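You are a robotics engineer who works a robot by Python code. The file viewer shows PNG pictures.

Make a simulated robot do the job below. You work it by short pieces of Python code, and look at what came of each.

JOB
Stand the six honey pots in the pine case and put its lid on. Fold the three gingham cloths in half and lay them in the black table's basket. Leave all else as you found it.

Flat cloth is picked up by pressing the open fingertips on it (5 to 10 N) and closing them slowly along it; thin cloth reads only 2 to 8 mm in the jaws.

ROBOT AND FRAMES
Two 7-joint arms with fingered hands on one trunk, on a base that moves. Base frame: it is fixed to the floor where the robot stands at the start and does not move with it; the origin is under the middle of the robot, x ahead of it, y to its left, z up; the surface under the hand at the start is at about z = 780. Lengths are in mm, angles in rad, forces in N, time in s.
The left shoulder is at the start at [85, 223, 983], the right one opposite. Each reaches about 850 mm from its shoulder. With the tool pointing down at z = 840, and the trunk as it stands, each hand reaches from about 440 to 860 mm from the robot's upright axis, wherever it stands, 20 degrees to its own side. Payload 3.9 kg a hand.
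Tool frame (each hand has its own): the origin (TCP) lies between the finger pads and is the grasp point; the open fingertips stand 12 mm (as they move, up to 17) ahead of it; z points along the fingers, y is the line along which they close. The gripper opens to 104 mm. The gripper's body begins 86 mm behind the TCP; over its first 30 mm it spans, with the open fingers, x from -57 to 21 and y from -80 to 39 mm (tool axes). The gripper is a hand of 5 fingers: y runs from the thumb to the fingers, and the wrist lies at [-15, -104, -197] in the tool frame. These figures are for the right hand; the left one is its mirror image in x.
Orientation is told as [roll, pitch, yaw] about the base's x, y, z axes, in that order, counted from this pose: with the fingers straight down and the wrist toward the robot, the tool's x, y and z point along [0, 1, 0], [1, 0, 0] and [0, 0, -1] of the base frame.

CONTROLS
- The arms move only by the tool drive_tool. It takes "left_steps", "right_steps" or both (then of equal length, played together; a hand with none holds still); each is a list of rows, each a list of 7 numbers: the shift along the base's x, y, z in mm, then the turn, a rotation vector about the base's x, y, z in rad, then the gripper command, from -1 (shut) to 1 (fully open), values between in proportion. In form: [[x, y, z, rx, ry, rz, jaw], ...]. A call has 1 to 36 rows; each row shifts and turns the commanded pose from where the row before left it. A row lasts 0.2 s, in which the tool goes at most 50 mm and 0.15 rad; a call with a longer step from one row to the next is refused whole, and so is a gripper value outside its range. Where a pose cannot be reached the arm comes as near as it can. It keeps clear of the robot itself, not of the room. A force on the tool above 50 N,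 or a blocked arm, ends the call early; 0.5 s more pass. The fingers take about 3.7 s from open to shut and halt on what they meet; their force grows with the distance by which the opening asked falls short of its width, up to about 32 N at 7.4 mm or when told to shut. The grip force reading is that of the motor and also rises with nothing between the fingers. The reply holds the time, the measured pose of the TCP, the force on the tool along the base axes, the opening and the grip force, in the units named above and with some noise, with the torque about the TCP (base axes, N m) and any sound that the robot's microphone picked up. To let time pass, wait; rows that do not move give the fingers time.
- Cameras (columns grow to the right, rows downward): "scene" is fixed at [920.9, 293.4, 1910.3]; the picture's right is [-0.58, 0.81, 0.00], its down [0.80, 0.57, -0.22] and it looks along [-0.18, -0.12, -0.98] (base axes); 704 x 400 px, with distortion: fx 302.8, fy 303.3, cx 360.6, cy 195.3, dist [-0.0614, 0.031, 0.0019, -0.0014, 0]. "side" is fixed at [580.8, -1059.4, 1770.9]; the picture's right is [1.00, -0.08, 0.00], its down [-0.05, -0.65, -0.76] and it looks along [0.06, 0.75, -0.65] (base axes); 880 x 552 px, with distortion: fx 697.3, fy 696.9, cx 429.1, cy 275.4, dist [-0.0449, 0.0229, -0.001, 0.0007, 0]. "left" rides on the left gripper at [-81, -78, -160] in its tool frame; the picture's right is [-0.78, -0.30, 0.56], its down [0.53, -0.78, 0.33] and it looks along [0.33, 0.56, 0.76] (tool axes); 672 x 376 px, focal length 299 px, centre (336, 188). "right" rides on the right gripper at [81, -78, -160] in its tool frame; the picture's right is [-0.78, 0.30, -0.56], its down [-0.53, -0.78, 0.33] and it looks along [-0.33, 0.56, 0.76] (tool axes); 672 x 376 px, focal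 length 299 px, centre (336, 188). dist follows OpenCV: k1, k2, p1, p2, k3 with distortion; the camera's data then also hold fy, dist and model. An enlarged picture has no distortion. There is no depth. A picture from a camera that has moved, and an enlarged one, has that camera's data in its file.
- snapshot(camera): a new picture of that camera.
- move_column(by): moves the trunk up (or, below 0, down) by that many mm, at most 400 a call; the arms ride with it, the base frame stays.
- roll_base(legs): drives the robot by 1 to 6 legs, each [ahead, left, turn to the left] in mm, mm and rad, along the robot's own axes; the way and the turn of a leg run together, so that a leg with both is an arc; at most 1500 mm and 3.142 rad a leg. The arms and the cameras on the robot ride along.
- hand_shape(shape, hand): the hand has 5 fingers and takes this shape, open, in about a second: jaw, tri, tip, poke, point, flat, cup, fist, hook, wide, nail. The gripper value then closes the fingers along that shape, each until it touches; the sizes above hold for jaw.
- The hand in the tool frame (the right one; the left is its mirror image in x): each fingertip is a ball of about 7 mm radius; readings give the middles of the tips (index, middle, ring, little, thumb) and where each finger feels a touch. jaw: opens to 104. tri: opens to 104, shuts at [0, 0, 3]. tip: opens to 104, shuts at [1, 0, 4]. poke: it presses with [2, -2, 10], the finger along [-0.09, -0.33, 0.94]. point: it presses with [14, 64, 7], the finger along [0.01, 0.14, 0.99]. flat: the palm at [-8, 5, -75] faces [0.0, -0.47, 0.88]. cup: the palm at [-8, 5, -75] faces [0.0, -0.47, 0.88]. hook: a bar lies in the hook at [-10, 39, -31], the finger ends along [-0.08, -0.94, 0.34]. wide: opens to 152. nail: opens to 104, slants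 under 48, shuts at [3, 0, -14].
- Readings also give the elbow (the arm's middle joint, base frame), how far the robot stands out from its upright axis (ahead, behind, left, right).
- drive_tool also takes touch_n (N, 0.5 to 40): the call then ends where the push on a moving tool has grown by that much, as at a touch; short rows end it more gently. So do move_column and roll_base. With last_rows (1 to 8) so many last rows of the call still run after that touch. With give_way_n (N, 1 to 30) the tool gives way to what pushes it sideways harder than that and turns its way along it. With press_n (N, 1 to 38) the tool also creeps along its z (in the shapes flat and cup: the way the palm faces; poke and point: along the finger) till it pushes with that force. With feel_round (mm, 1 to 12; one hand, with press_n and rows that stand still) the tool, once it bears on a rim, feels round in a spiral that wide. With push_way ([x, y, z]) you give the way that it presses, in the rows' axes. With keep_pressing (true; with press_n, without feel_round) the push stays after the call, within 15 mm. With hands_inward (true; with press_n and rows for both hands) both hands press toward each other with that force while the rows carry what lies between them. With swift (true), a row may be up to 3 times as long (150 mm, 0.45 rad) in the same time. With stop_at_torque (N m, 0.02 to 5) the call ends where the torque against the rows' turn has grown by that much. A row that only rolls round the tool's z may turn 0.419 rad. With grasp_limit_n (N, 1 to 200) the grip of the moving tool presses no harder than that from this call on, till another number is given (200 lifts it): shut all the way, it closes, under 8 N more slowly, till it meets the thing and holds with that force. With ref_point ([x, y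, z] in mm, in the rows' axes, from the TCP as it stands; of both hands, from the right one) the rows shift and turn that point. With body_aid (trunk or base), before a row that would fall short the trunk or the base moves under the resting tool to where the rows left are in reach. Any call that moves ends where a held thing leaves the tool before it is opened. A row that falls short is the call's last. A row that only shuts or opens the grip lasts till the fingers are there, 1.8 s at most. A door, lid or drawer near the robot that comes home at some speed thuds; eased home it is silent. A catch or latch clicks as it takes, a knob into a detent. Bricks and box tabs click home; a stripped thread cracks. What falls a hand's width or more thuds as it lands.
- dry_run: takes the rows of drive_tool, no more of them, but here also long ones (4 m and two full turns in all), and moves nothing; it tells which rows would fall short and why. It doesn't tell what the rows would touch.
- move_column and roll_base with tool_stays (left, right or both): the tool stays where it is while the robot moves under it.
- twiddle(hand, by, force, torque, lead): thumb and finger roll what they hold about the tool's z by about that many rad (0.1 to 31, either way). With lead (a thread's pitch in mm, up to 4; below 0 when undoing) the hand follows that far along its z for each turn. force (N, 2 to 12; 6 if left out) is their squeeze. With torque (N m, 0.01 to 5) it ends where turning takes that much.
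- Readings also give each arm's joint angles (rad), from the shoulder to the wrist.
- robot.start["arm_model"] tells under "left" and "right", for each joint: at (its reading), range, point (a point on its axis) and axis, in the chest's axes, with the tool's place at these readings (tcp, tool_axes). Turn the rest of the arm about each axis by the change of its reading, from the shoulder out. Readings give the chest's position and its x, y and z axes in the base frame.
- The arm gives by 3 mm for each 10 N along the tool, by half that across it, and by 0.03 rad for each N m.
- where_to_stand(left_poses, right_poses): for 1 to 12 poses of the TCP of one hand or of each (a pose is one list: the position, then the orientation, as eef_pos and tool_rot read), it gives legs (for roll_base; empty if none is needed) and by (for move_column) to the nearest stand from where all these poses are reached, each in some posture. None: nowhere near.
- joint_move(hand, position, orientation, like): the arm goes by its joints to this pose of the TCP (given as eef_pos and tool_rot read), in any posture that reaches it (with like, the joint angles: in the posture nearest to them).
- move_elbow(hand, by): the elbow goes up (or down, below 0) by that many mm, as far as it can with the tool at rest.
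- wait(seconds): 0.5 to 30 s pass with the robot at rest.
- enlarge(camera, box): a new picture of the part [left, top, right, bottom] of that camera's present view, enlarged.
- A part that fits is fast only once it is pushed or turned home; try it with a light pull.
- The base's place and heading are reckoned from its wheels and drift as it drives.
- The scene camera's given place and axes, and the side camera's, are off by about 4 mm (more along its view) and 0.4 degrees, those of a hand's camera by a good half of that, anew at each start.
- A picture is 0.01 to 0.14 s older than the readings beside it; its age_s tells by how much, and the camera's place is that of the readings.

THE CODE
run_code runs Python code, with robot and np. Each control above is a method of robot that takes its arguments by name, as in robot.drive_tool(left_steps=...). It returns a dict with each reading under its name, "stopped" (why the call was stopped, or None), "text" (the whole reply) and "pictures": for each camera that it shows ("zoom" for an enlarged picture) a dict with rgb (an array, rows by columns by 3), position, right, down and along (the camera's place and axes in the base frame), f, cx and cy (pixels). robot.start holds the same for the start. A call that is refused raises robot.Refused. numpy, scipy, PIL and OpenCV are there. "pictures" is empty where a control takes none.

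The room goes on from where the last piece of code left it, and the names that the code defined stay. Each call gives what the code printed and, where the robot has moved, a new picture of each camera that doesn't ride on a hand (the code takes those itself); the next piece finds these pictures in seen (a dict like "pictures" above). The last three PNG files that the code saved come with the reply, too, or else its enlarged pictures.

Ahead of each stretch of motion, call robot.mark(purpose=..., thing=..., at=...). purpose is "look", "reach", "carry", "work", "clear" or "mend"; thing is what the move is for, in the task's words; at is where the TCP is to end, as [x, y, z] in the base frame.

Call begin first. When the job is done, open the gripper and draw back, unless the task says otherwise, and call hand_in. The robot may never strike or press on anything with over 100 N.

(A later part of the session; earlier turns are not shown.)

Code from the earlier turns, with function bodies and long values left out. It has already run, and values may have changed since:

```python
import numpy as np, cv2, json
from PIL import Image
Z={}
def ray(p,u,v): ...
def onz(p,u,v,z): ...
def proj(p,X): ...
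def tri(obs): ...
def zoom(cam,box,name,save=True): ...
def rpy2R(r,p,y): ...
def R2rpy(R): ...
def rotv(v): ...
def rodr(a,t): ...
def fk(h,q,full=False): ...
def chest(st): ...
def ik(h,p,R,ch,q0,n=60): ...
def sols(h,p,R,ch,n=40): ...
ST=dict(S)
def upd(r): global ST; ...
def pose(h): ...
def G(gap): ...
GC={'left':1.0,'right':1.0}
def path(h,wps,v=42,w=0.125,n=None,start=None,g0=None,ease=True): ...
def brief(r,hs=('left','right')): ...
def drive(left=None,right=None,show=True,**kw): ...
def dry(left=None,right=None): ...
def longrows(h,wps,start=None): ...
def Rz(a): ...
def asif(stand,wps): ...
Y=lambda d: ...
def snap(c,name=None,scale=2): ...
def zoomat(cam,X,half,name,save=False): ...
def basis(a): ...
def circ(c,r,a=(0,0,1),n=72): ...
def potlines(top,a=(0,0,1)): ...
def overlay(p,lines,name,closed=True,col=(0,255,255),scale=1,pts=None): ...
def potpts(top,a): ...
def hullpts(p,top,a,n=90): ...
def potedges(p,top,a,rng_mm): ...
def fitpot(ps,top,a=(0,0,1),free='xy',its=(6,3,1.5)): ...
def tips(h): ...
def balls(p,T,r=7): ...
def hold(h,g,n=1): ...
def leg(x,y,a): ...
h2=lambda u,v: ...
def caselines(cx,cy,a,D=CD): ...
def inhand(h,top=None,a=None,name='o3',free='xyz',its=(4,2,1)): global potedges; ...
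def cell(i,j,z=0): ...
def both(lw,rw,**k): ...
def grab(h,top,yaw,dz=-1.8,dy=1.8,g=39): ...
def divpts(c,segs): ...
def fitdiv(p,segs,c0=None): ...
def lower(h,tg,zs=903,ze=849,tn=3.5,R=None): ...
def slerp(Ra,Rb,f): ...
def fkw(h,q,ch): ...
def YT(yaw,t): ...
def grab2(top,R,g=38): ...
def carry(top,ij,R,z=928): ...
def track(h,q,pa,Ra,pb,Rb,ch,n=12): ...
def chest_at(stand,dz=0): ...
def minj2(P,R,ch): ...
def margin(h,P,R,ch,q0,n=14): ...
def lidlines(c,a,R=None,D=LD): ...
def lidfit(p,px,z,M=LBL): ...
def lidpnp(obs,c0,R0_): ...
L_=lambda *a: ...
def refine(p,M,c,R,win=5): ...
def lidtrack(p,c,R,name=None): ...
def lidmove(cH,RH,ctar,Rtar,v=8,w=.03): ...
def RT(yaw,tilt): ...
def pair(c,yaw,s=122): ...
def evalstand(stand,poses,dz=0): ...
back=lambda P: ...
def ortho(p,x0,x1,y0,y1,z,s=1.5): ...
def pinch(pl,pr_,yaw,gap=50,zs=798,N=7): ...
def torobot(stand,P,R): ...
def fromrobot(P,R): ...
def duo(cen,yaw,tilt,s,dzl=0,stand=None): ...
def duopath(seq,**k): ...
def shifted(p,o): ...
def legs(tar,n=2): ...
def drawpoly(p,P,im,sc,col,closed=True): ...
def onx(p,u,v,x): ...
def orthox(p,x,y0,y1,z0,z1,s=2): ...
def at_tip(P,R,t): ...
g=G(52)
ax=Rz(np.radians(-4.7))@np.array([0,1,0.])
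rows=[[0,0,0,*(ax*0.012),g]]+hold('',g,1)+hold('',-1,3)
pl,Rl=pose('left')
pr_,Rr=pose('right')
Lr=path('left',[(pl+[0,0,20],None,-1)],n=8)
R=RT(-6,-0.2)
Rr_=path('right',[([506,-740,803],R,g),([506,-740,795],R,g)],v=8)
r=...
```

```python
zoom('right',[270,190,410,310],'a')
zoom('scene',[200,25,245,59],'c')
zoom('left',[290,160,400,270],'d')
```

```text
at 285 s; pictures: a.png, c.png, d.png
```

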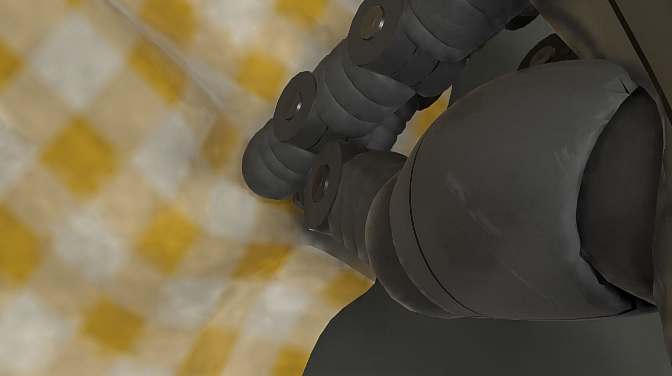

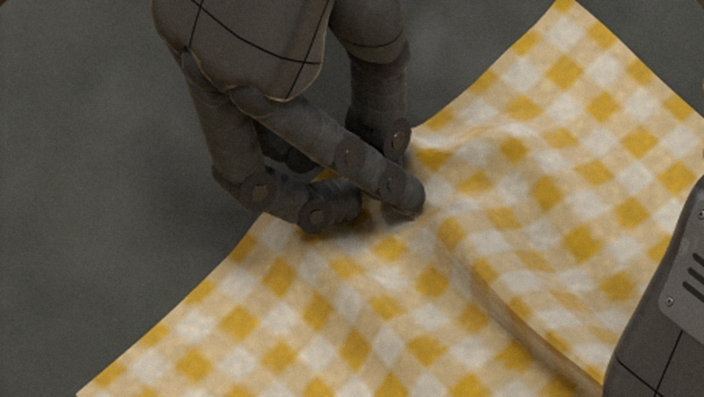

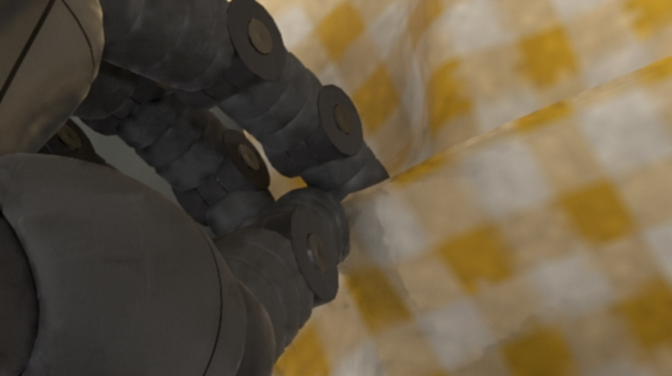

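```python
pr_,Rr=pose('right');GC['right']=-1
g2=G(60)
Rr_=path('right',[(pr_+[0,0,14],None,-1),(pr_+[0,0,34],None,g2)],n=6,g0=-1)
Rr_=[r_[:6]+[g2 if i>=2 else -1] for i,r_ in enumerate(Rr_)]+hold('',g2,1)
r=drive(None,Rr_);print(ST['right_fingertips'])
snap('left','lh');snap('right','rh')
zoom('scene',[175,10,335,105],'b',False)
Image.fromarray(ortho(Z['b'],340,740,-810,-410,783,s=2.2)).save('o1.png')
```

```text
t 287.0 stopped: None
right [506.4, -739.7, 823.0] [0.004, 0.002, -0.106] F [-0.1, 0.1, 0.6] M [-0.03, 0.03, 0.0] gap 58.2 grip 0.0 q [1.953, 0.258, -1.653, 1.438, -1.944, 1.096, -2.229]
  > right joints allow a turn about the tool's z of: [1.571, -0.349]
[[6.2, 37.2, 3.9], [-10.9, 36.6, 3.9], [-28.4, 38.2, -0.1], [-42.6, 39.3, -11.3], [-0.4, -38.0, 2.8]]
at 287 s; pictures: scene, side, lh.png, rh.png, o1.png
```

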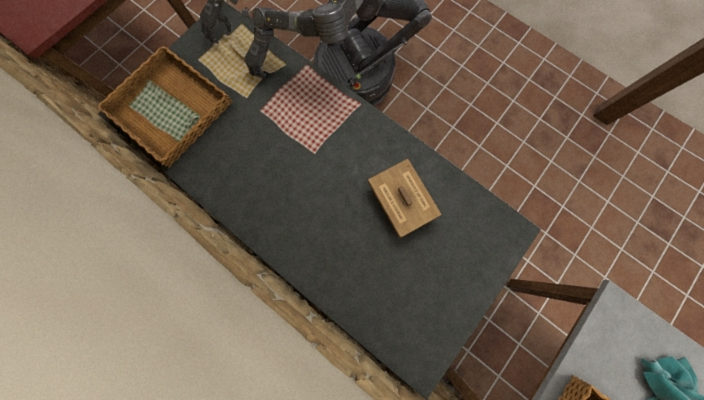

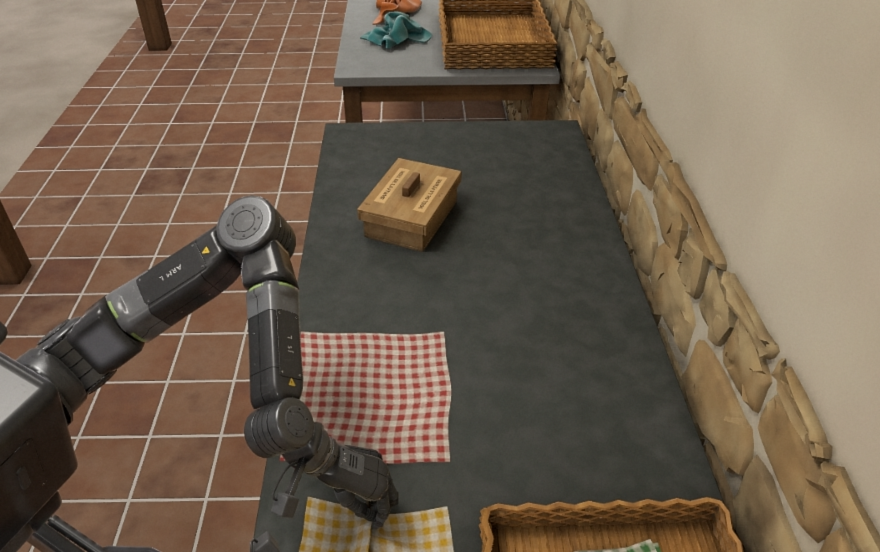

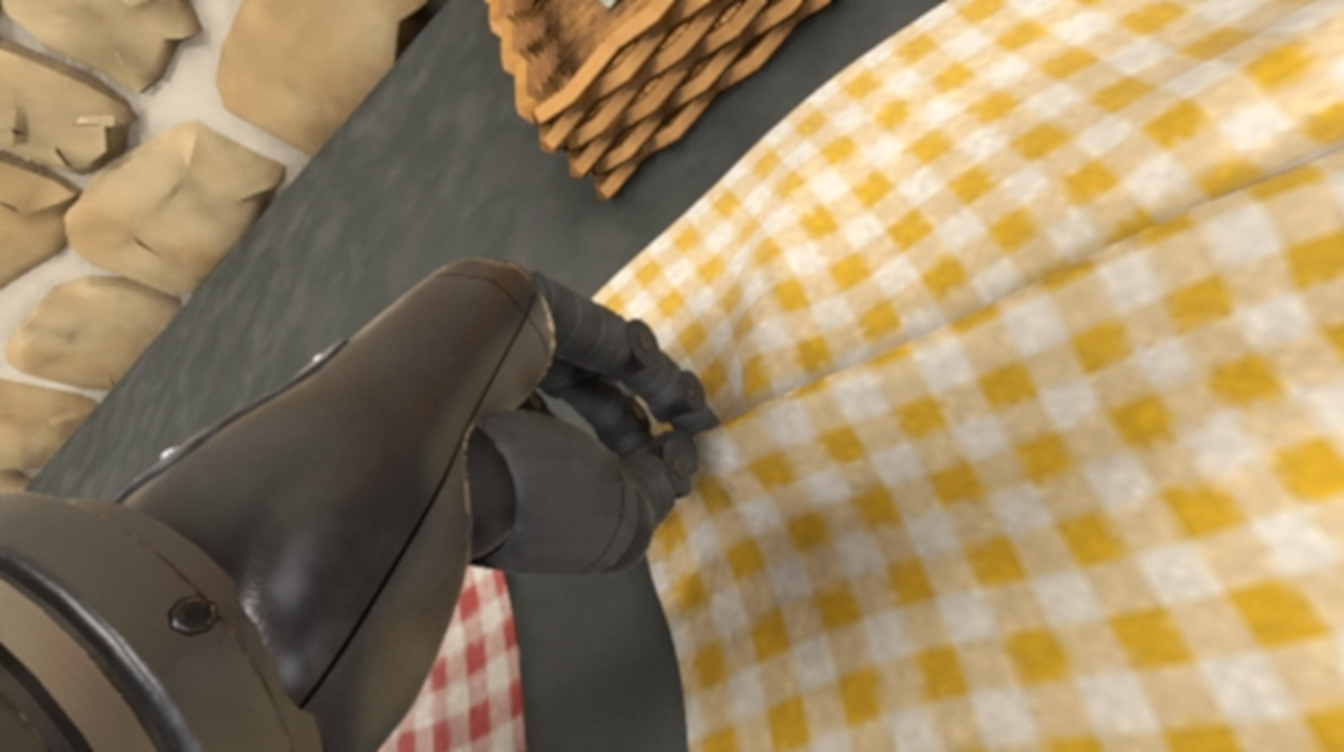

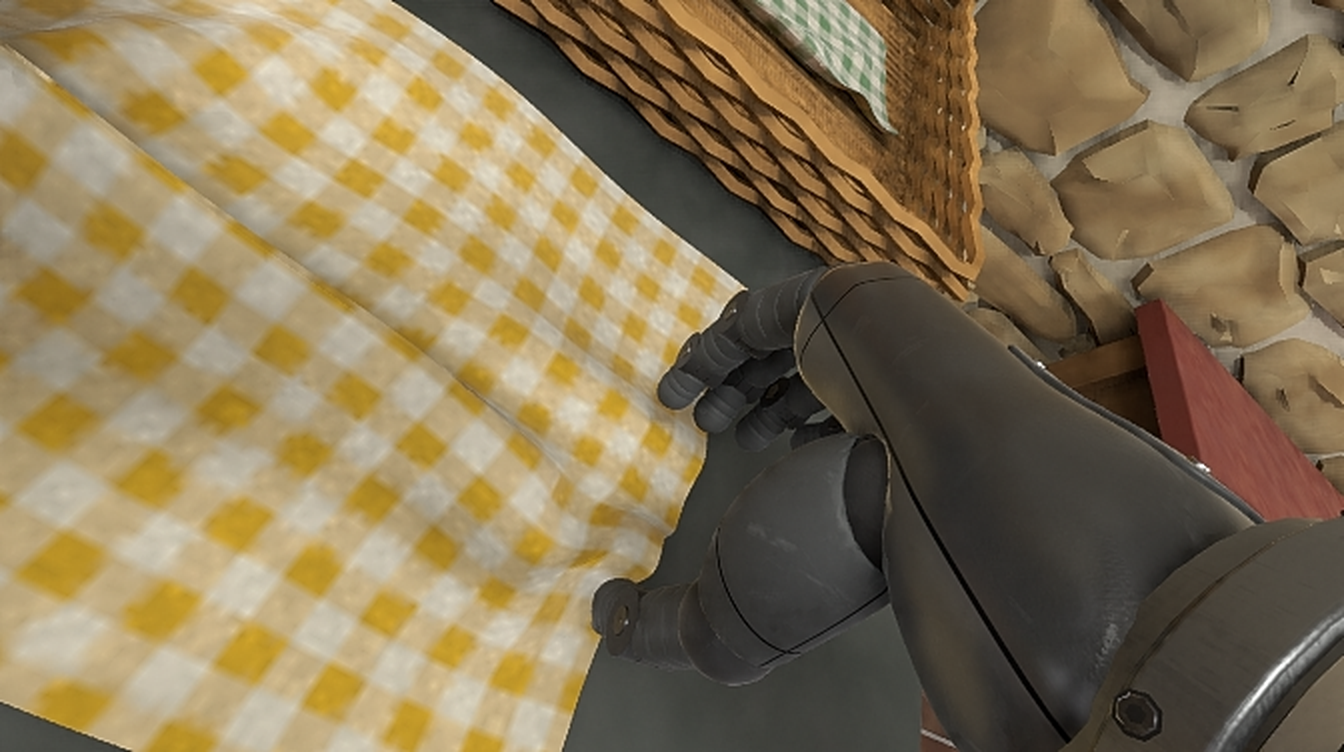

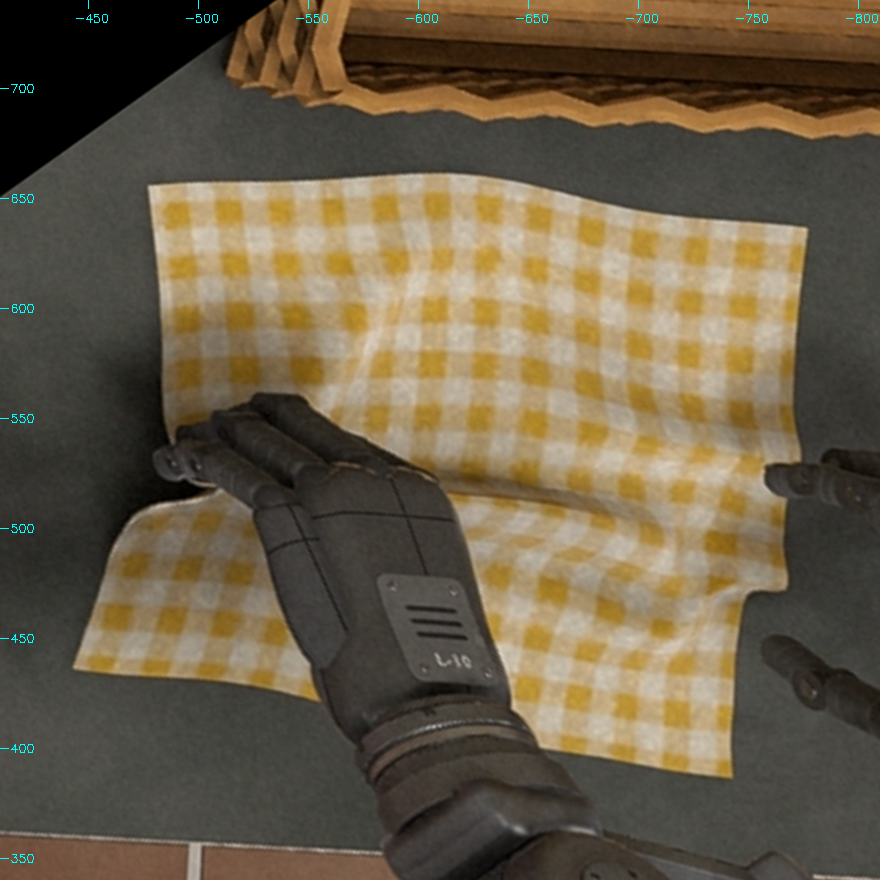

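```python
R=RT(-6,-0.2);g3=G(68)
Rr_=path('right',[([501,-739,808],R,g3),([501,-739,793.5],R,g3)],v=10)
r=drive(None,Rr_)
e=np.array([np.cos(np.radians(-6)),np.sin(np.radians(-6))])
if not r['stopped']:
    rows=hold('',g3,4)+[[*(e*2.8),0,0,0,0,-1]]*12+hold('',-1,2)
    r=drive(None,rows,press_n=5);print(ST['right_fingertips'])
snap('left','lh');snap('right','rh')
zoom('scene',[175,10,335,105],'b',False)
Image.fromarray(ortho(Z['b'],340,740,-810,-410,783,s=2.2)).save('o1.png')
```

```text
t 289.0 stopped: None
right [501.0, -738.9, 793.4] [0.004, 0.002, -0.106] F [-0.3, 0.0, 0.6] M [-0.01, -0.01, 0.0] gap 66.0 grip 0.2 q [1.909, 0.271, -1.681, 1.47, -2.004, 1.063, -2.185]
  > right joints allow a turn about the tool's z of: [1.745, -0.524]
t 293.1 stopped: None
right [533.6, -743.0, 791.0] [-0.002, 0.0, -0.106] F [-1.5, 1.1, 3.3] M [0.0, 0.06, 0.01] gap 0.0 grip 32.1 q [1.89, 0.188, -1.674, 1.292, -1.965, 1.028, -2.288]
  > left_mean force: [0.05, -0.07, -0.06]
  > right_mean force: [0.0, 0.86, 3.92]
  > right joints allow a turn about the tool's z of: [1.396, -0.349]
[[6.0, 0.9, 4.2], [-12.0, 1.2, 3.2], [-28.3, 0.0, -0.3], [-41.8, 1.5, -12.0], [-0.3, -13.7, 2.0]]
at 294 s; pictures: scene, side, lh.png, rh.png, o1.png
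```

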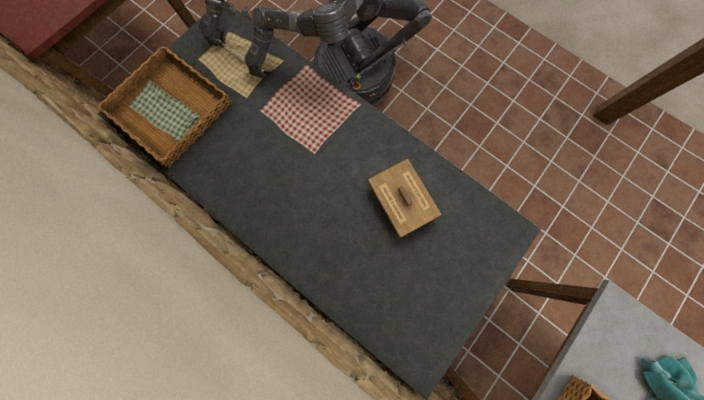

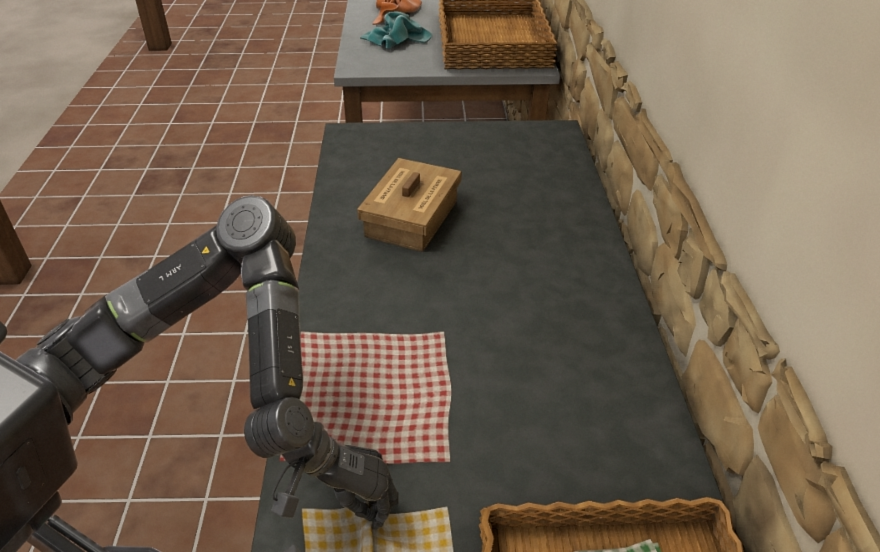

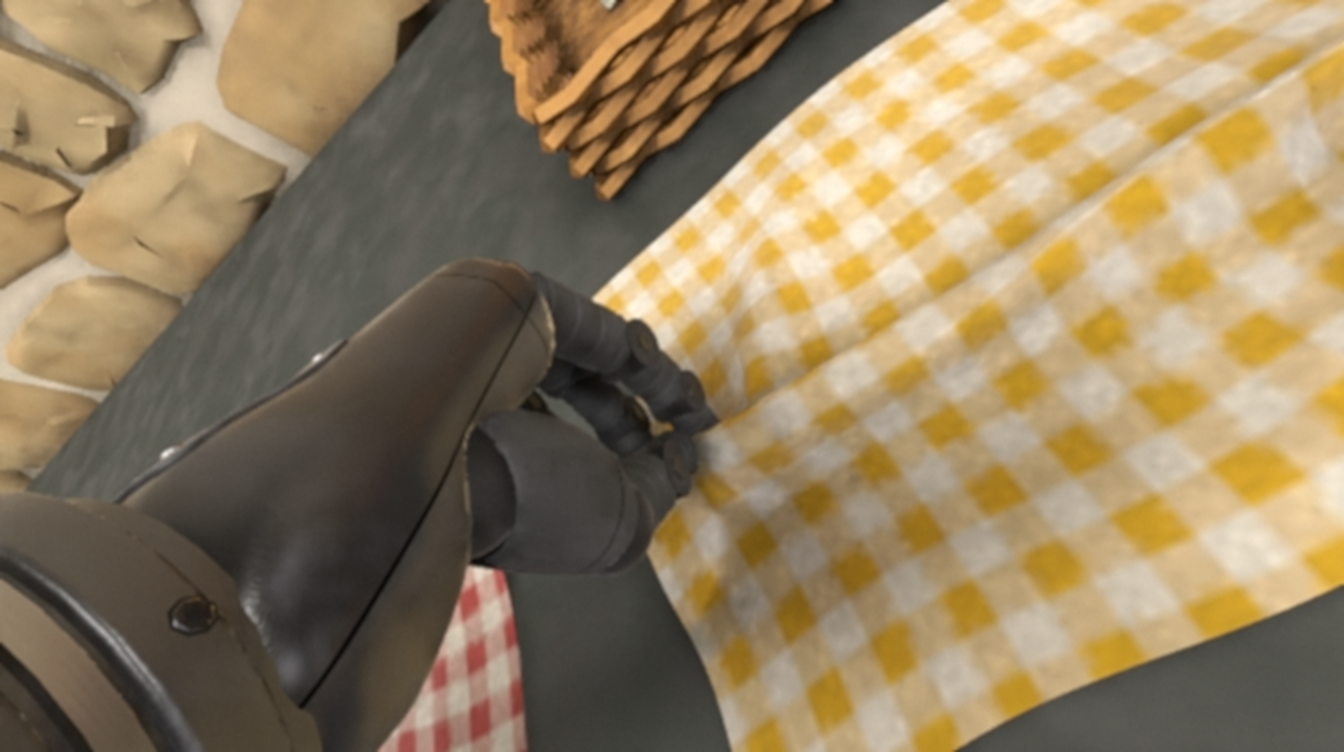

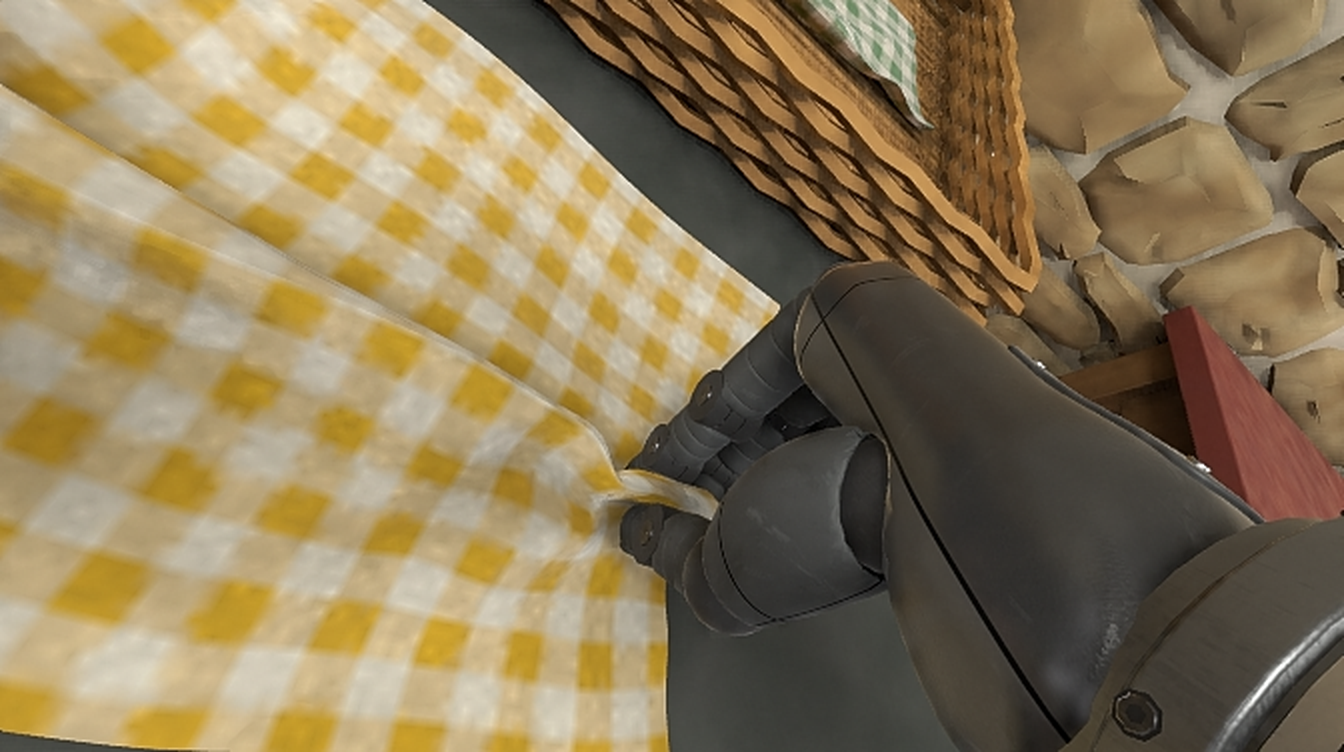

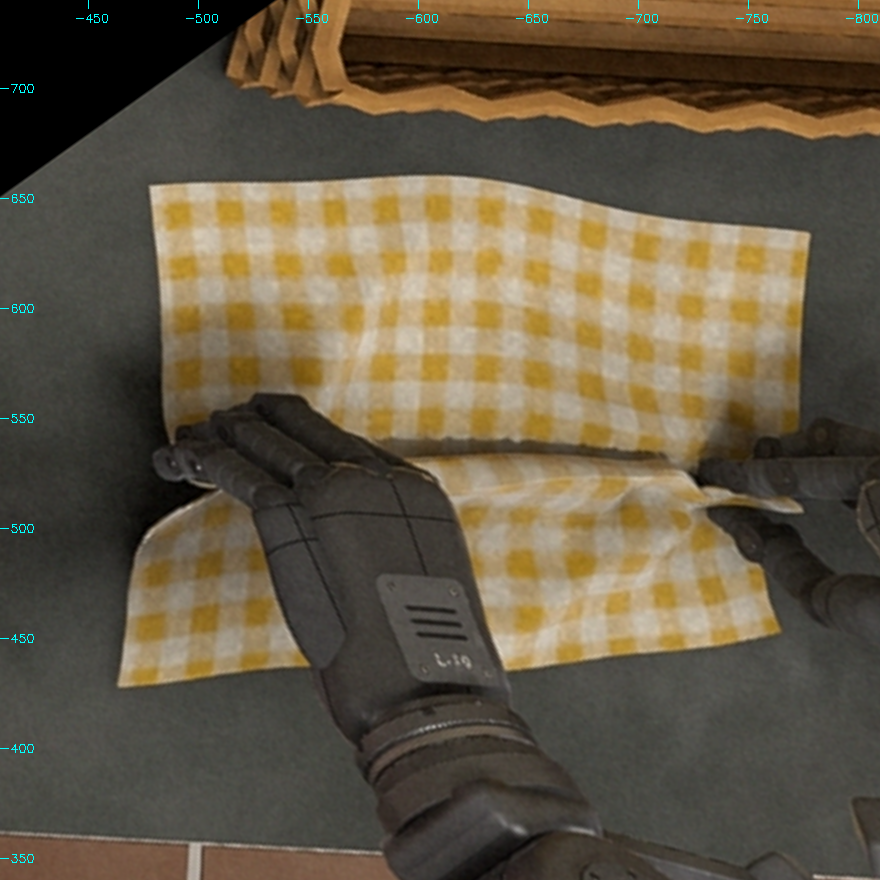

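```python
g3=G(66)
rows=[[*(e*-2.75),0,0,0,0,g3]]*12+hold('',g3,1)
r=drive(None,rows,press_n=5)
r=drive(None,[[0,0,4,0,0,0,g3],[0,0,5,0,0,0,g3]]);print(ST['right_fingertips'],tips('right').round())
snap('right','rh')
zoom('scene',[175,10,335,105],'b',False)
Image.fromarray(ortho(Z['b'],340,740,-810,-410,783,s=2.2)).save('o1.png')
Image.fromarray(ortho(Z['rh'],380,680,-810,-560,783,s=3)).save('o2.png')
```

```text
t 296.4 stopped: None
right [503.6, -739.4, 791.4] [-0.003, -0.007, -0.105] F [3.9, 0.0, 5.5] M [-0.03, 0.03, 0.03] gap 46.0 grip 0.9 q [1.906, 0.265, -1.684, 1.464, -2.018, 1.058, -2.183]
  > right joints allow a turn about the tool's z of: [1.745, -0.524]
t 297.4 stopped: None
right [501.8, -740.5, 798.1] [-0.002, 0.0, -0.106] F [-0.2, -0.1, 0.7] M [0.0, 0.01, 0.0] gap 61.8 grip 0.1 q [1.916, 0.269, -1.677, 1.466, -1.998, 1.072, -2.192]
  > right joints allow a turn about the tool's z of: [1.745, -0.524]
[[5.4, 39.8, 4.5], [-10.9, 39.3, 4.4], [-28.9, 39.9, 1.3], [-42.0, 39.8, -12.2], [-0.1, -40.1, 3.2]] [[ 542. -739.  794.]
 [ 540. -756.  794.]
 [ 538. -773.  797.]
 [ 537. -786.  810.]
 [ 462. -736.  795.]]
at 297 s; pictures: scene, side, rh.png, o1.png, o2.png
```

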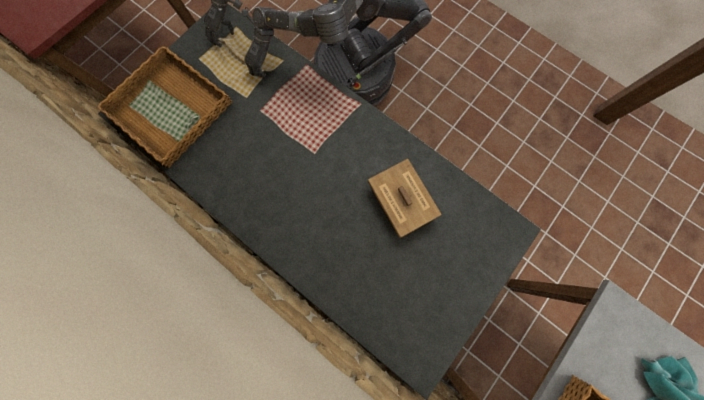

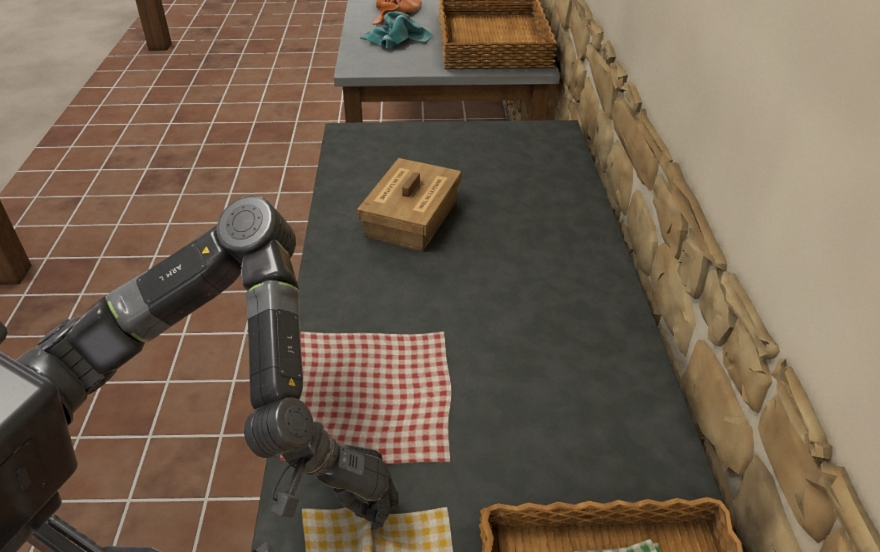

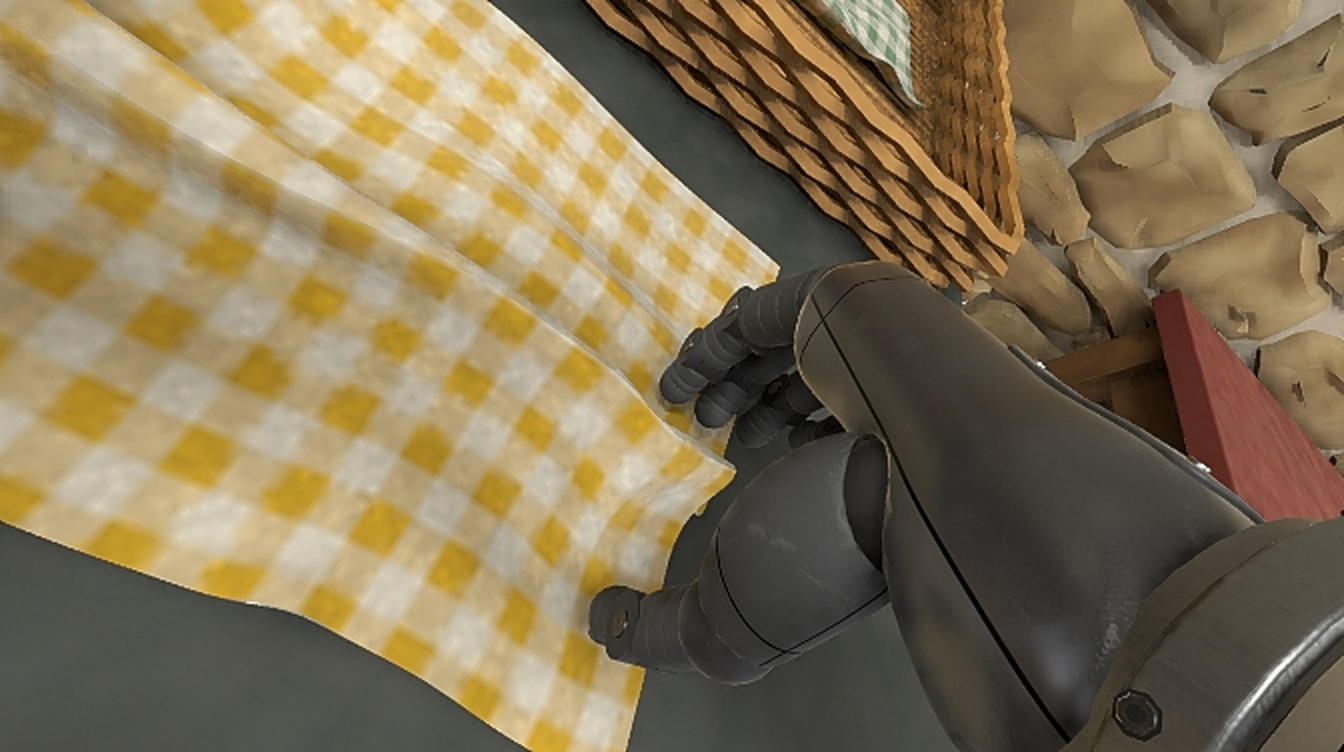

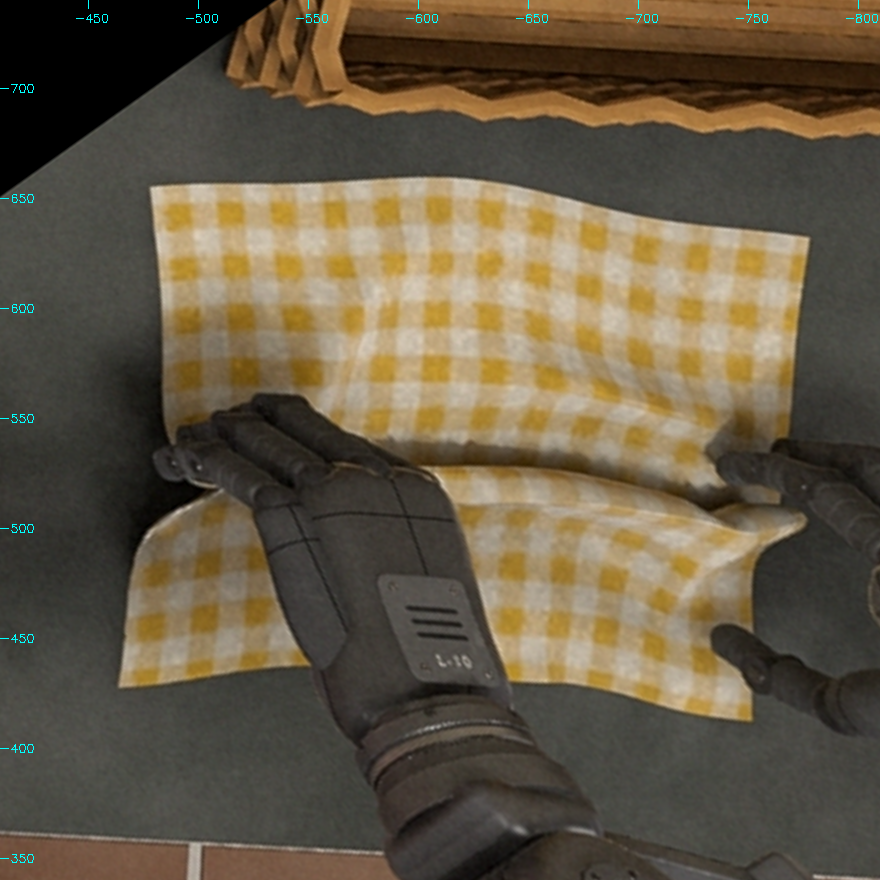

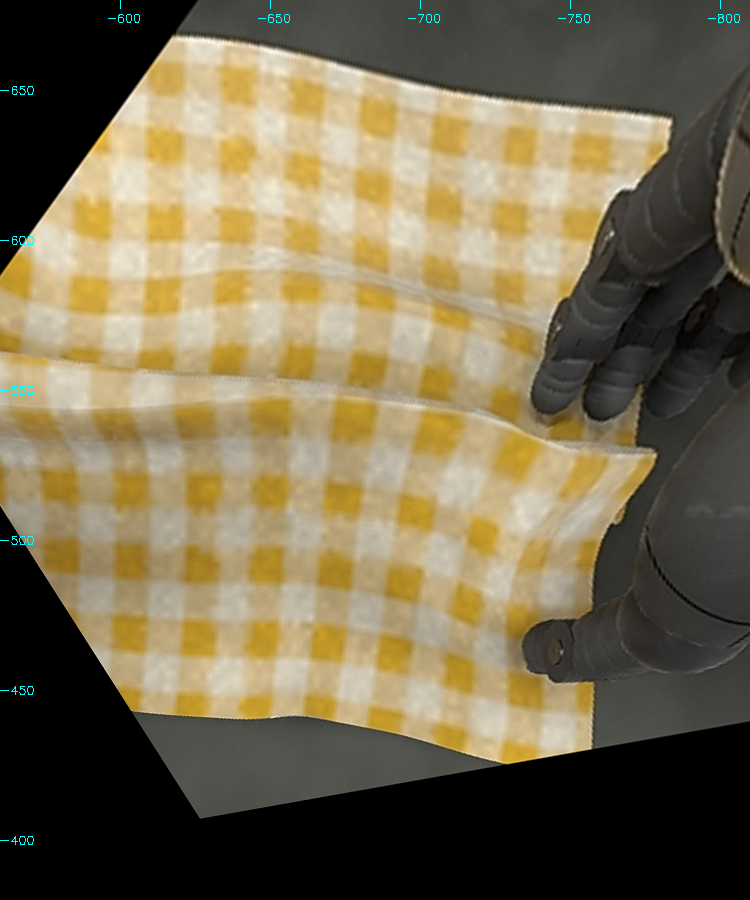

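```python
g4=G(36)
Rr_=path('right',[([508,-741,814],R,g3),([521,-742,817],R,g4),([523,-742,808],R,g4),([523,-742,793.5],R,g4)],v=8,n=12)
r=drive(None,Rr_)
snap('right','rh');Image.fromarray(ortho(Z['rh'],380,680,-810,-560,783,s=3)).save('o2.png')
zoom('scene',[175,10,335,105],'b',False)
Image.fromarray(ortho(Z['b'],340,740,-810,-410,783,s=2.2)).save('o1.png');print(tips('right').round())
```

```text
t 300.1 stopped: None
right [523.3, -740.6, 794.3] [0.004, 0.007, -0.105] F [-0.1, -0.2, 0.8] M [0.01, 0.02, 0.01] gap 35.0 grip 0.1 q [1.899, 0.213, -1.67, 1.346, -1.965, 1.047, -2.262]
  > right joints allow a turn about the tool's z of: [1.571, -0.349]
[[ 549. -737.  790.]
 [ 547. -754.  790.]
 [ 547. -771.  794.]
 [ 546. -787.  807.]
 [ 498. -738.  791.]]
at 300 s; pictures: scene, side, rh.png, o2.png, o1.png
```

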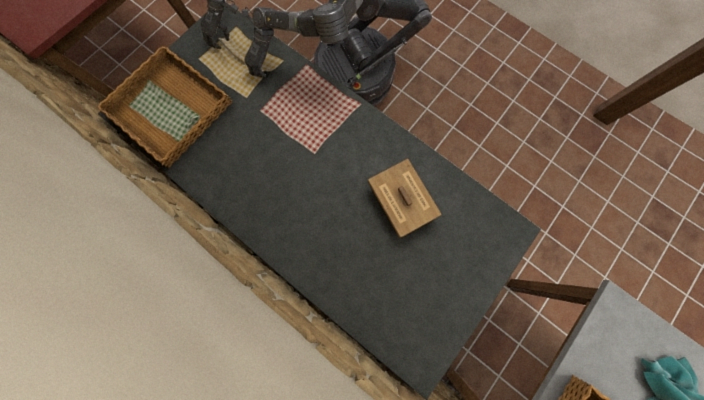

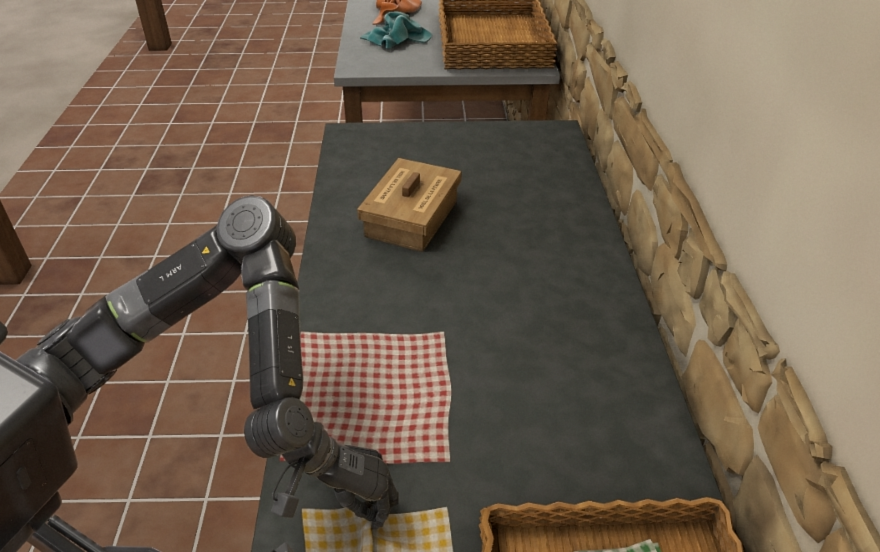

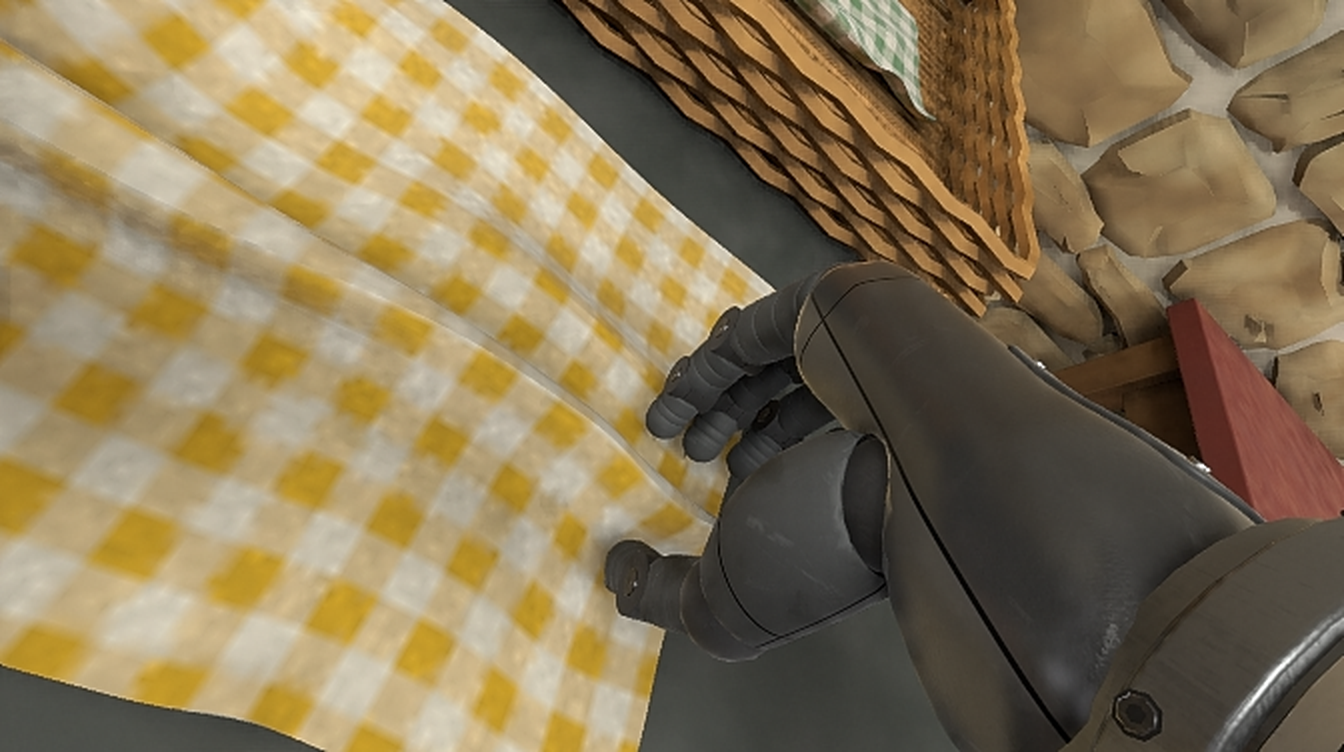

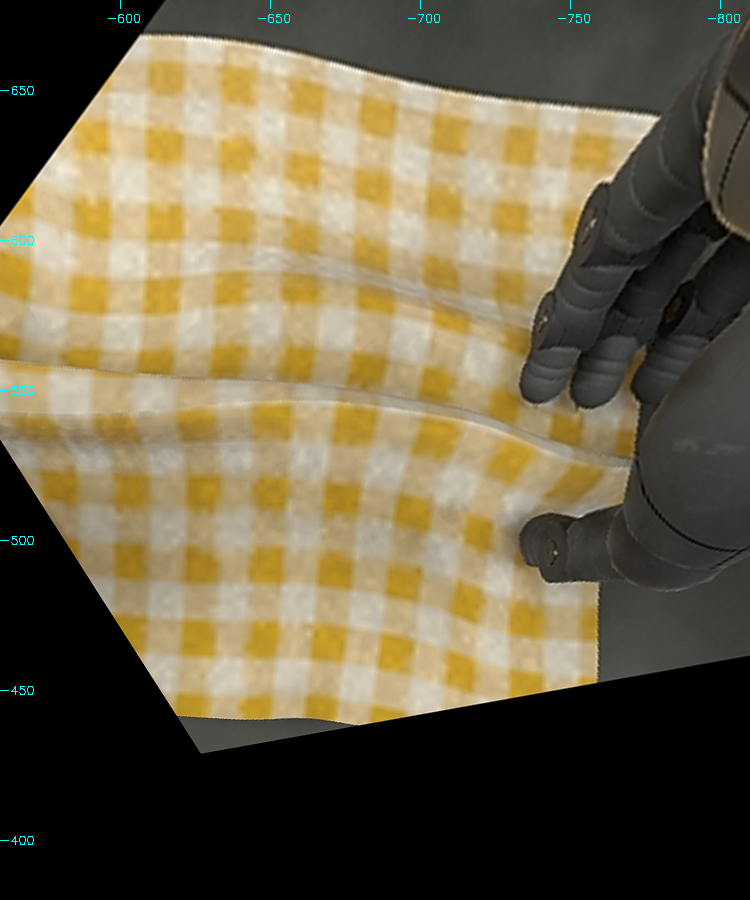

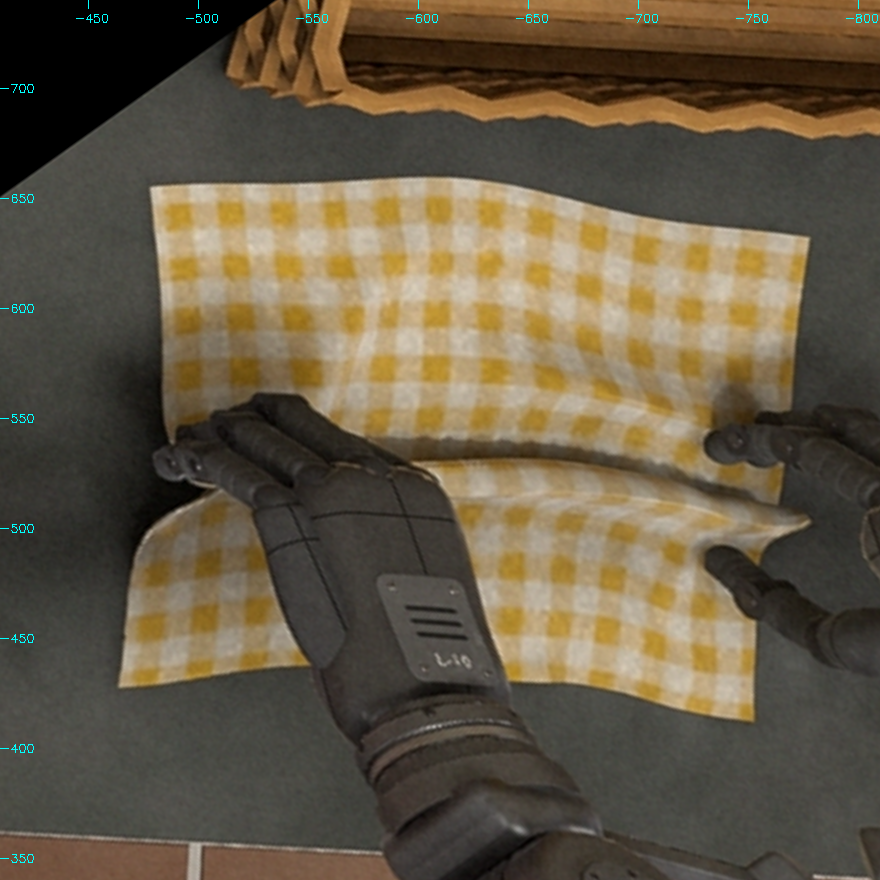

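```python
rows=hold('',g4,4)+[[*(e*2.6),0,0,0,0,-1]]*6+hold('',-1,2)
r=drive(None,rows,press_n=4);print(ST['right_fingertips'])
snap('left','lh');snap('right','rh')
zoom('scene',[175,10,335,105],'b',False)
Image.fromarray(ortho(Z['b'],340,740,-810,-410,783,s=2.2)).save('o1.png');print(pose('left')[0],pose('right')[0])
```

```text
t 303.0 stopped: None
right [537.7, -742.4, 792.2] [0.004, 0.009, -0.105] F [-2.1, 0.5, 3.6] M [0.01, 0.07, 0.0] gap 0.0 grip 32.4 q [1.888, 0.175, -1.665, 1.257, -1.944, 1.031, -2.316]
  > left_mean force: [-0.08, 0.07, -0.07]
  > right_mean force: [-2.49, 0.6, 3.98]
  > right joints allow a turn about the tool's z of: [1.396, -0.349]
[[6.0, -1.3, 3.2], [-10.2, 1.6, 2.8], [-27.9, -1.1, 1.4], [-43.3, 2.1, -12.4], [0.3, -12.8, 3.0]]
[ 537.5 -508.4  810.7] [ 537.7 -742.4  792.2]
at 304 s; pictures: scene, side, lh.png, rh.png, o1.png
```

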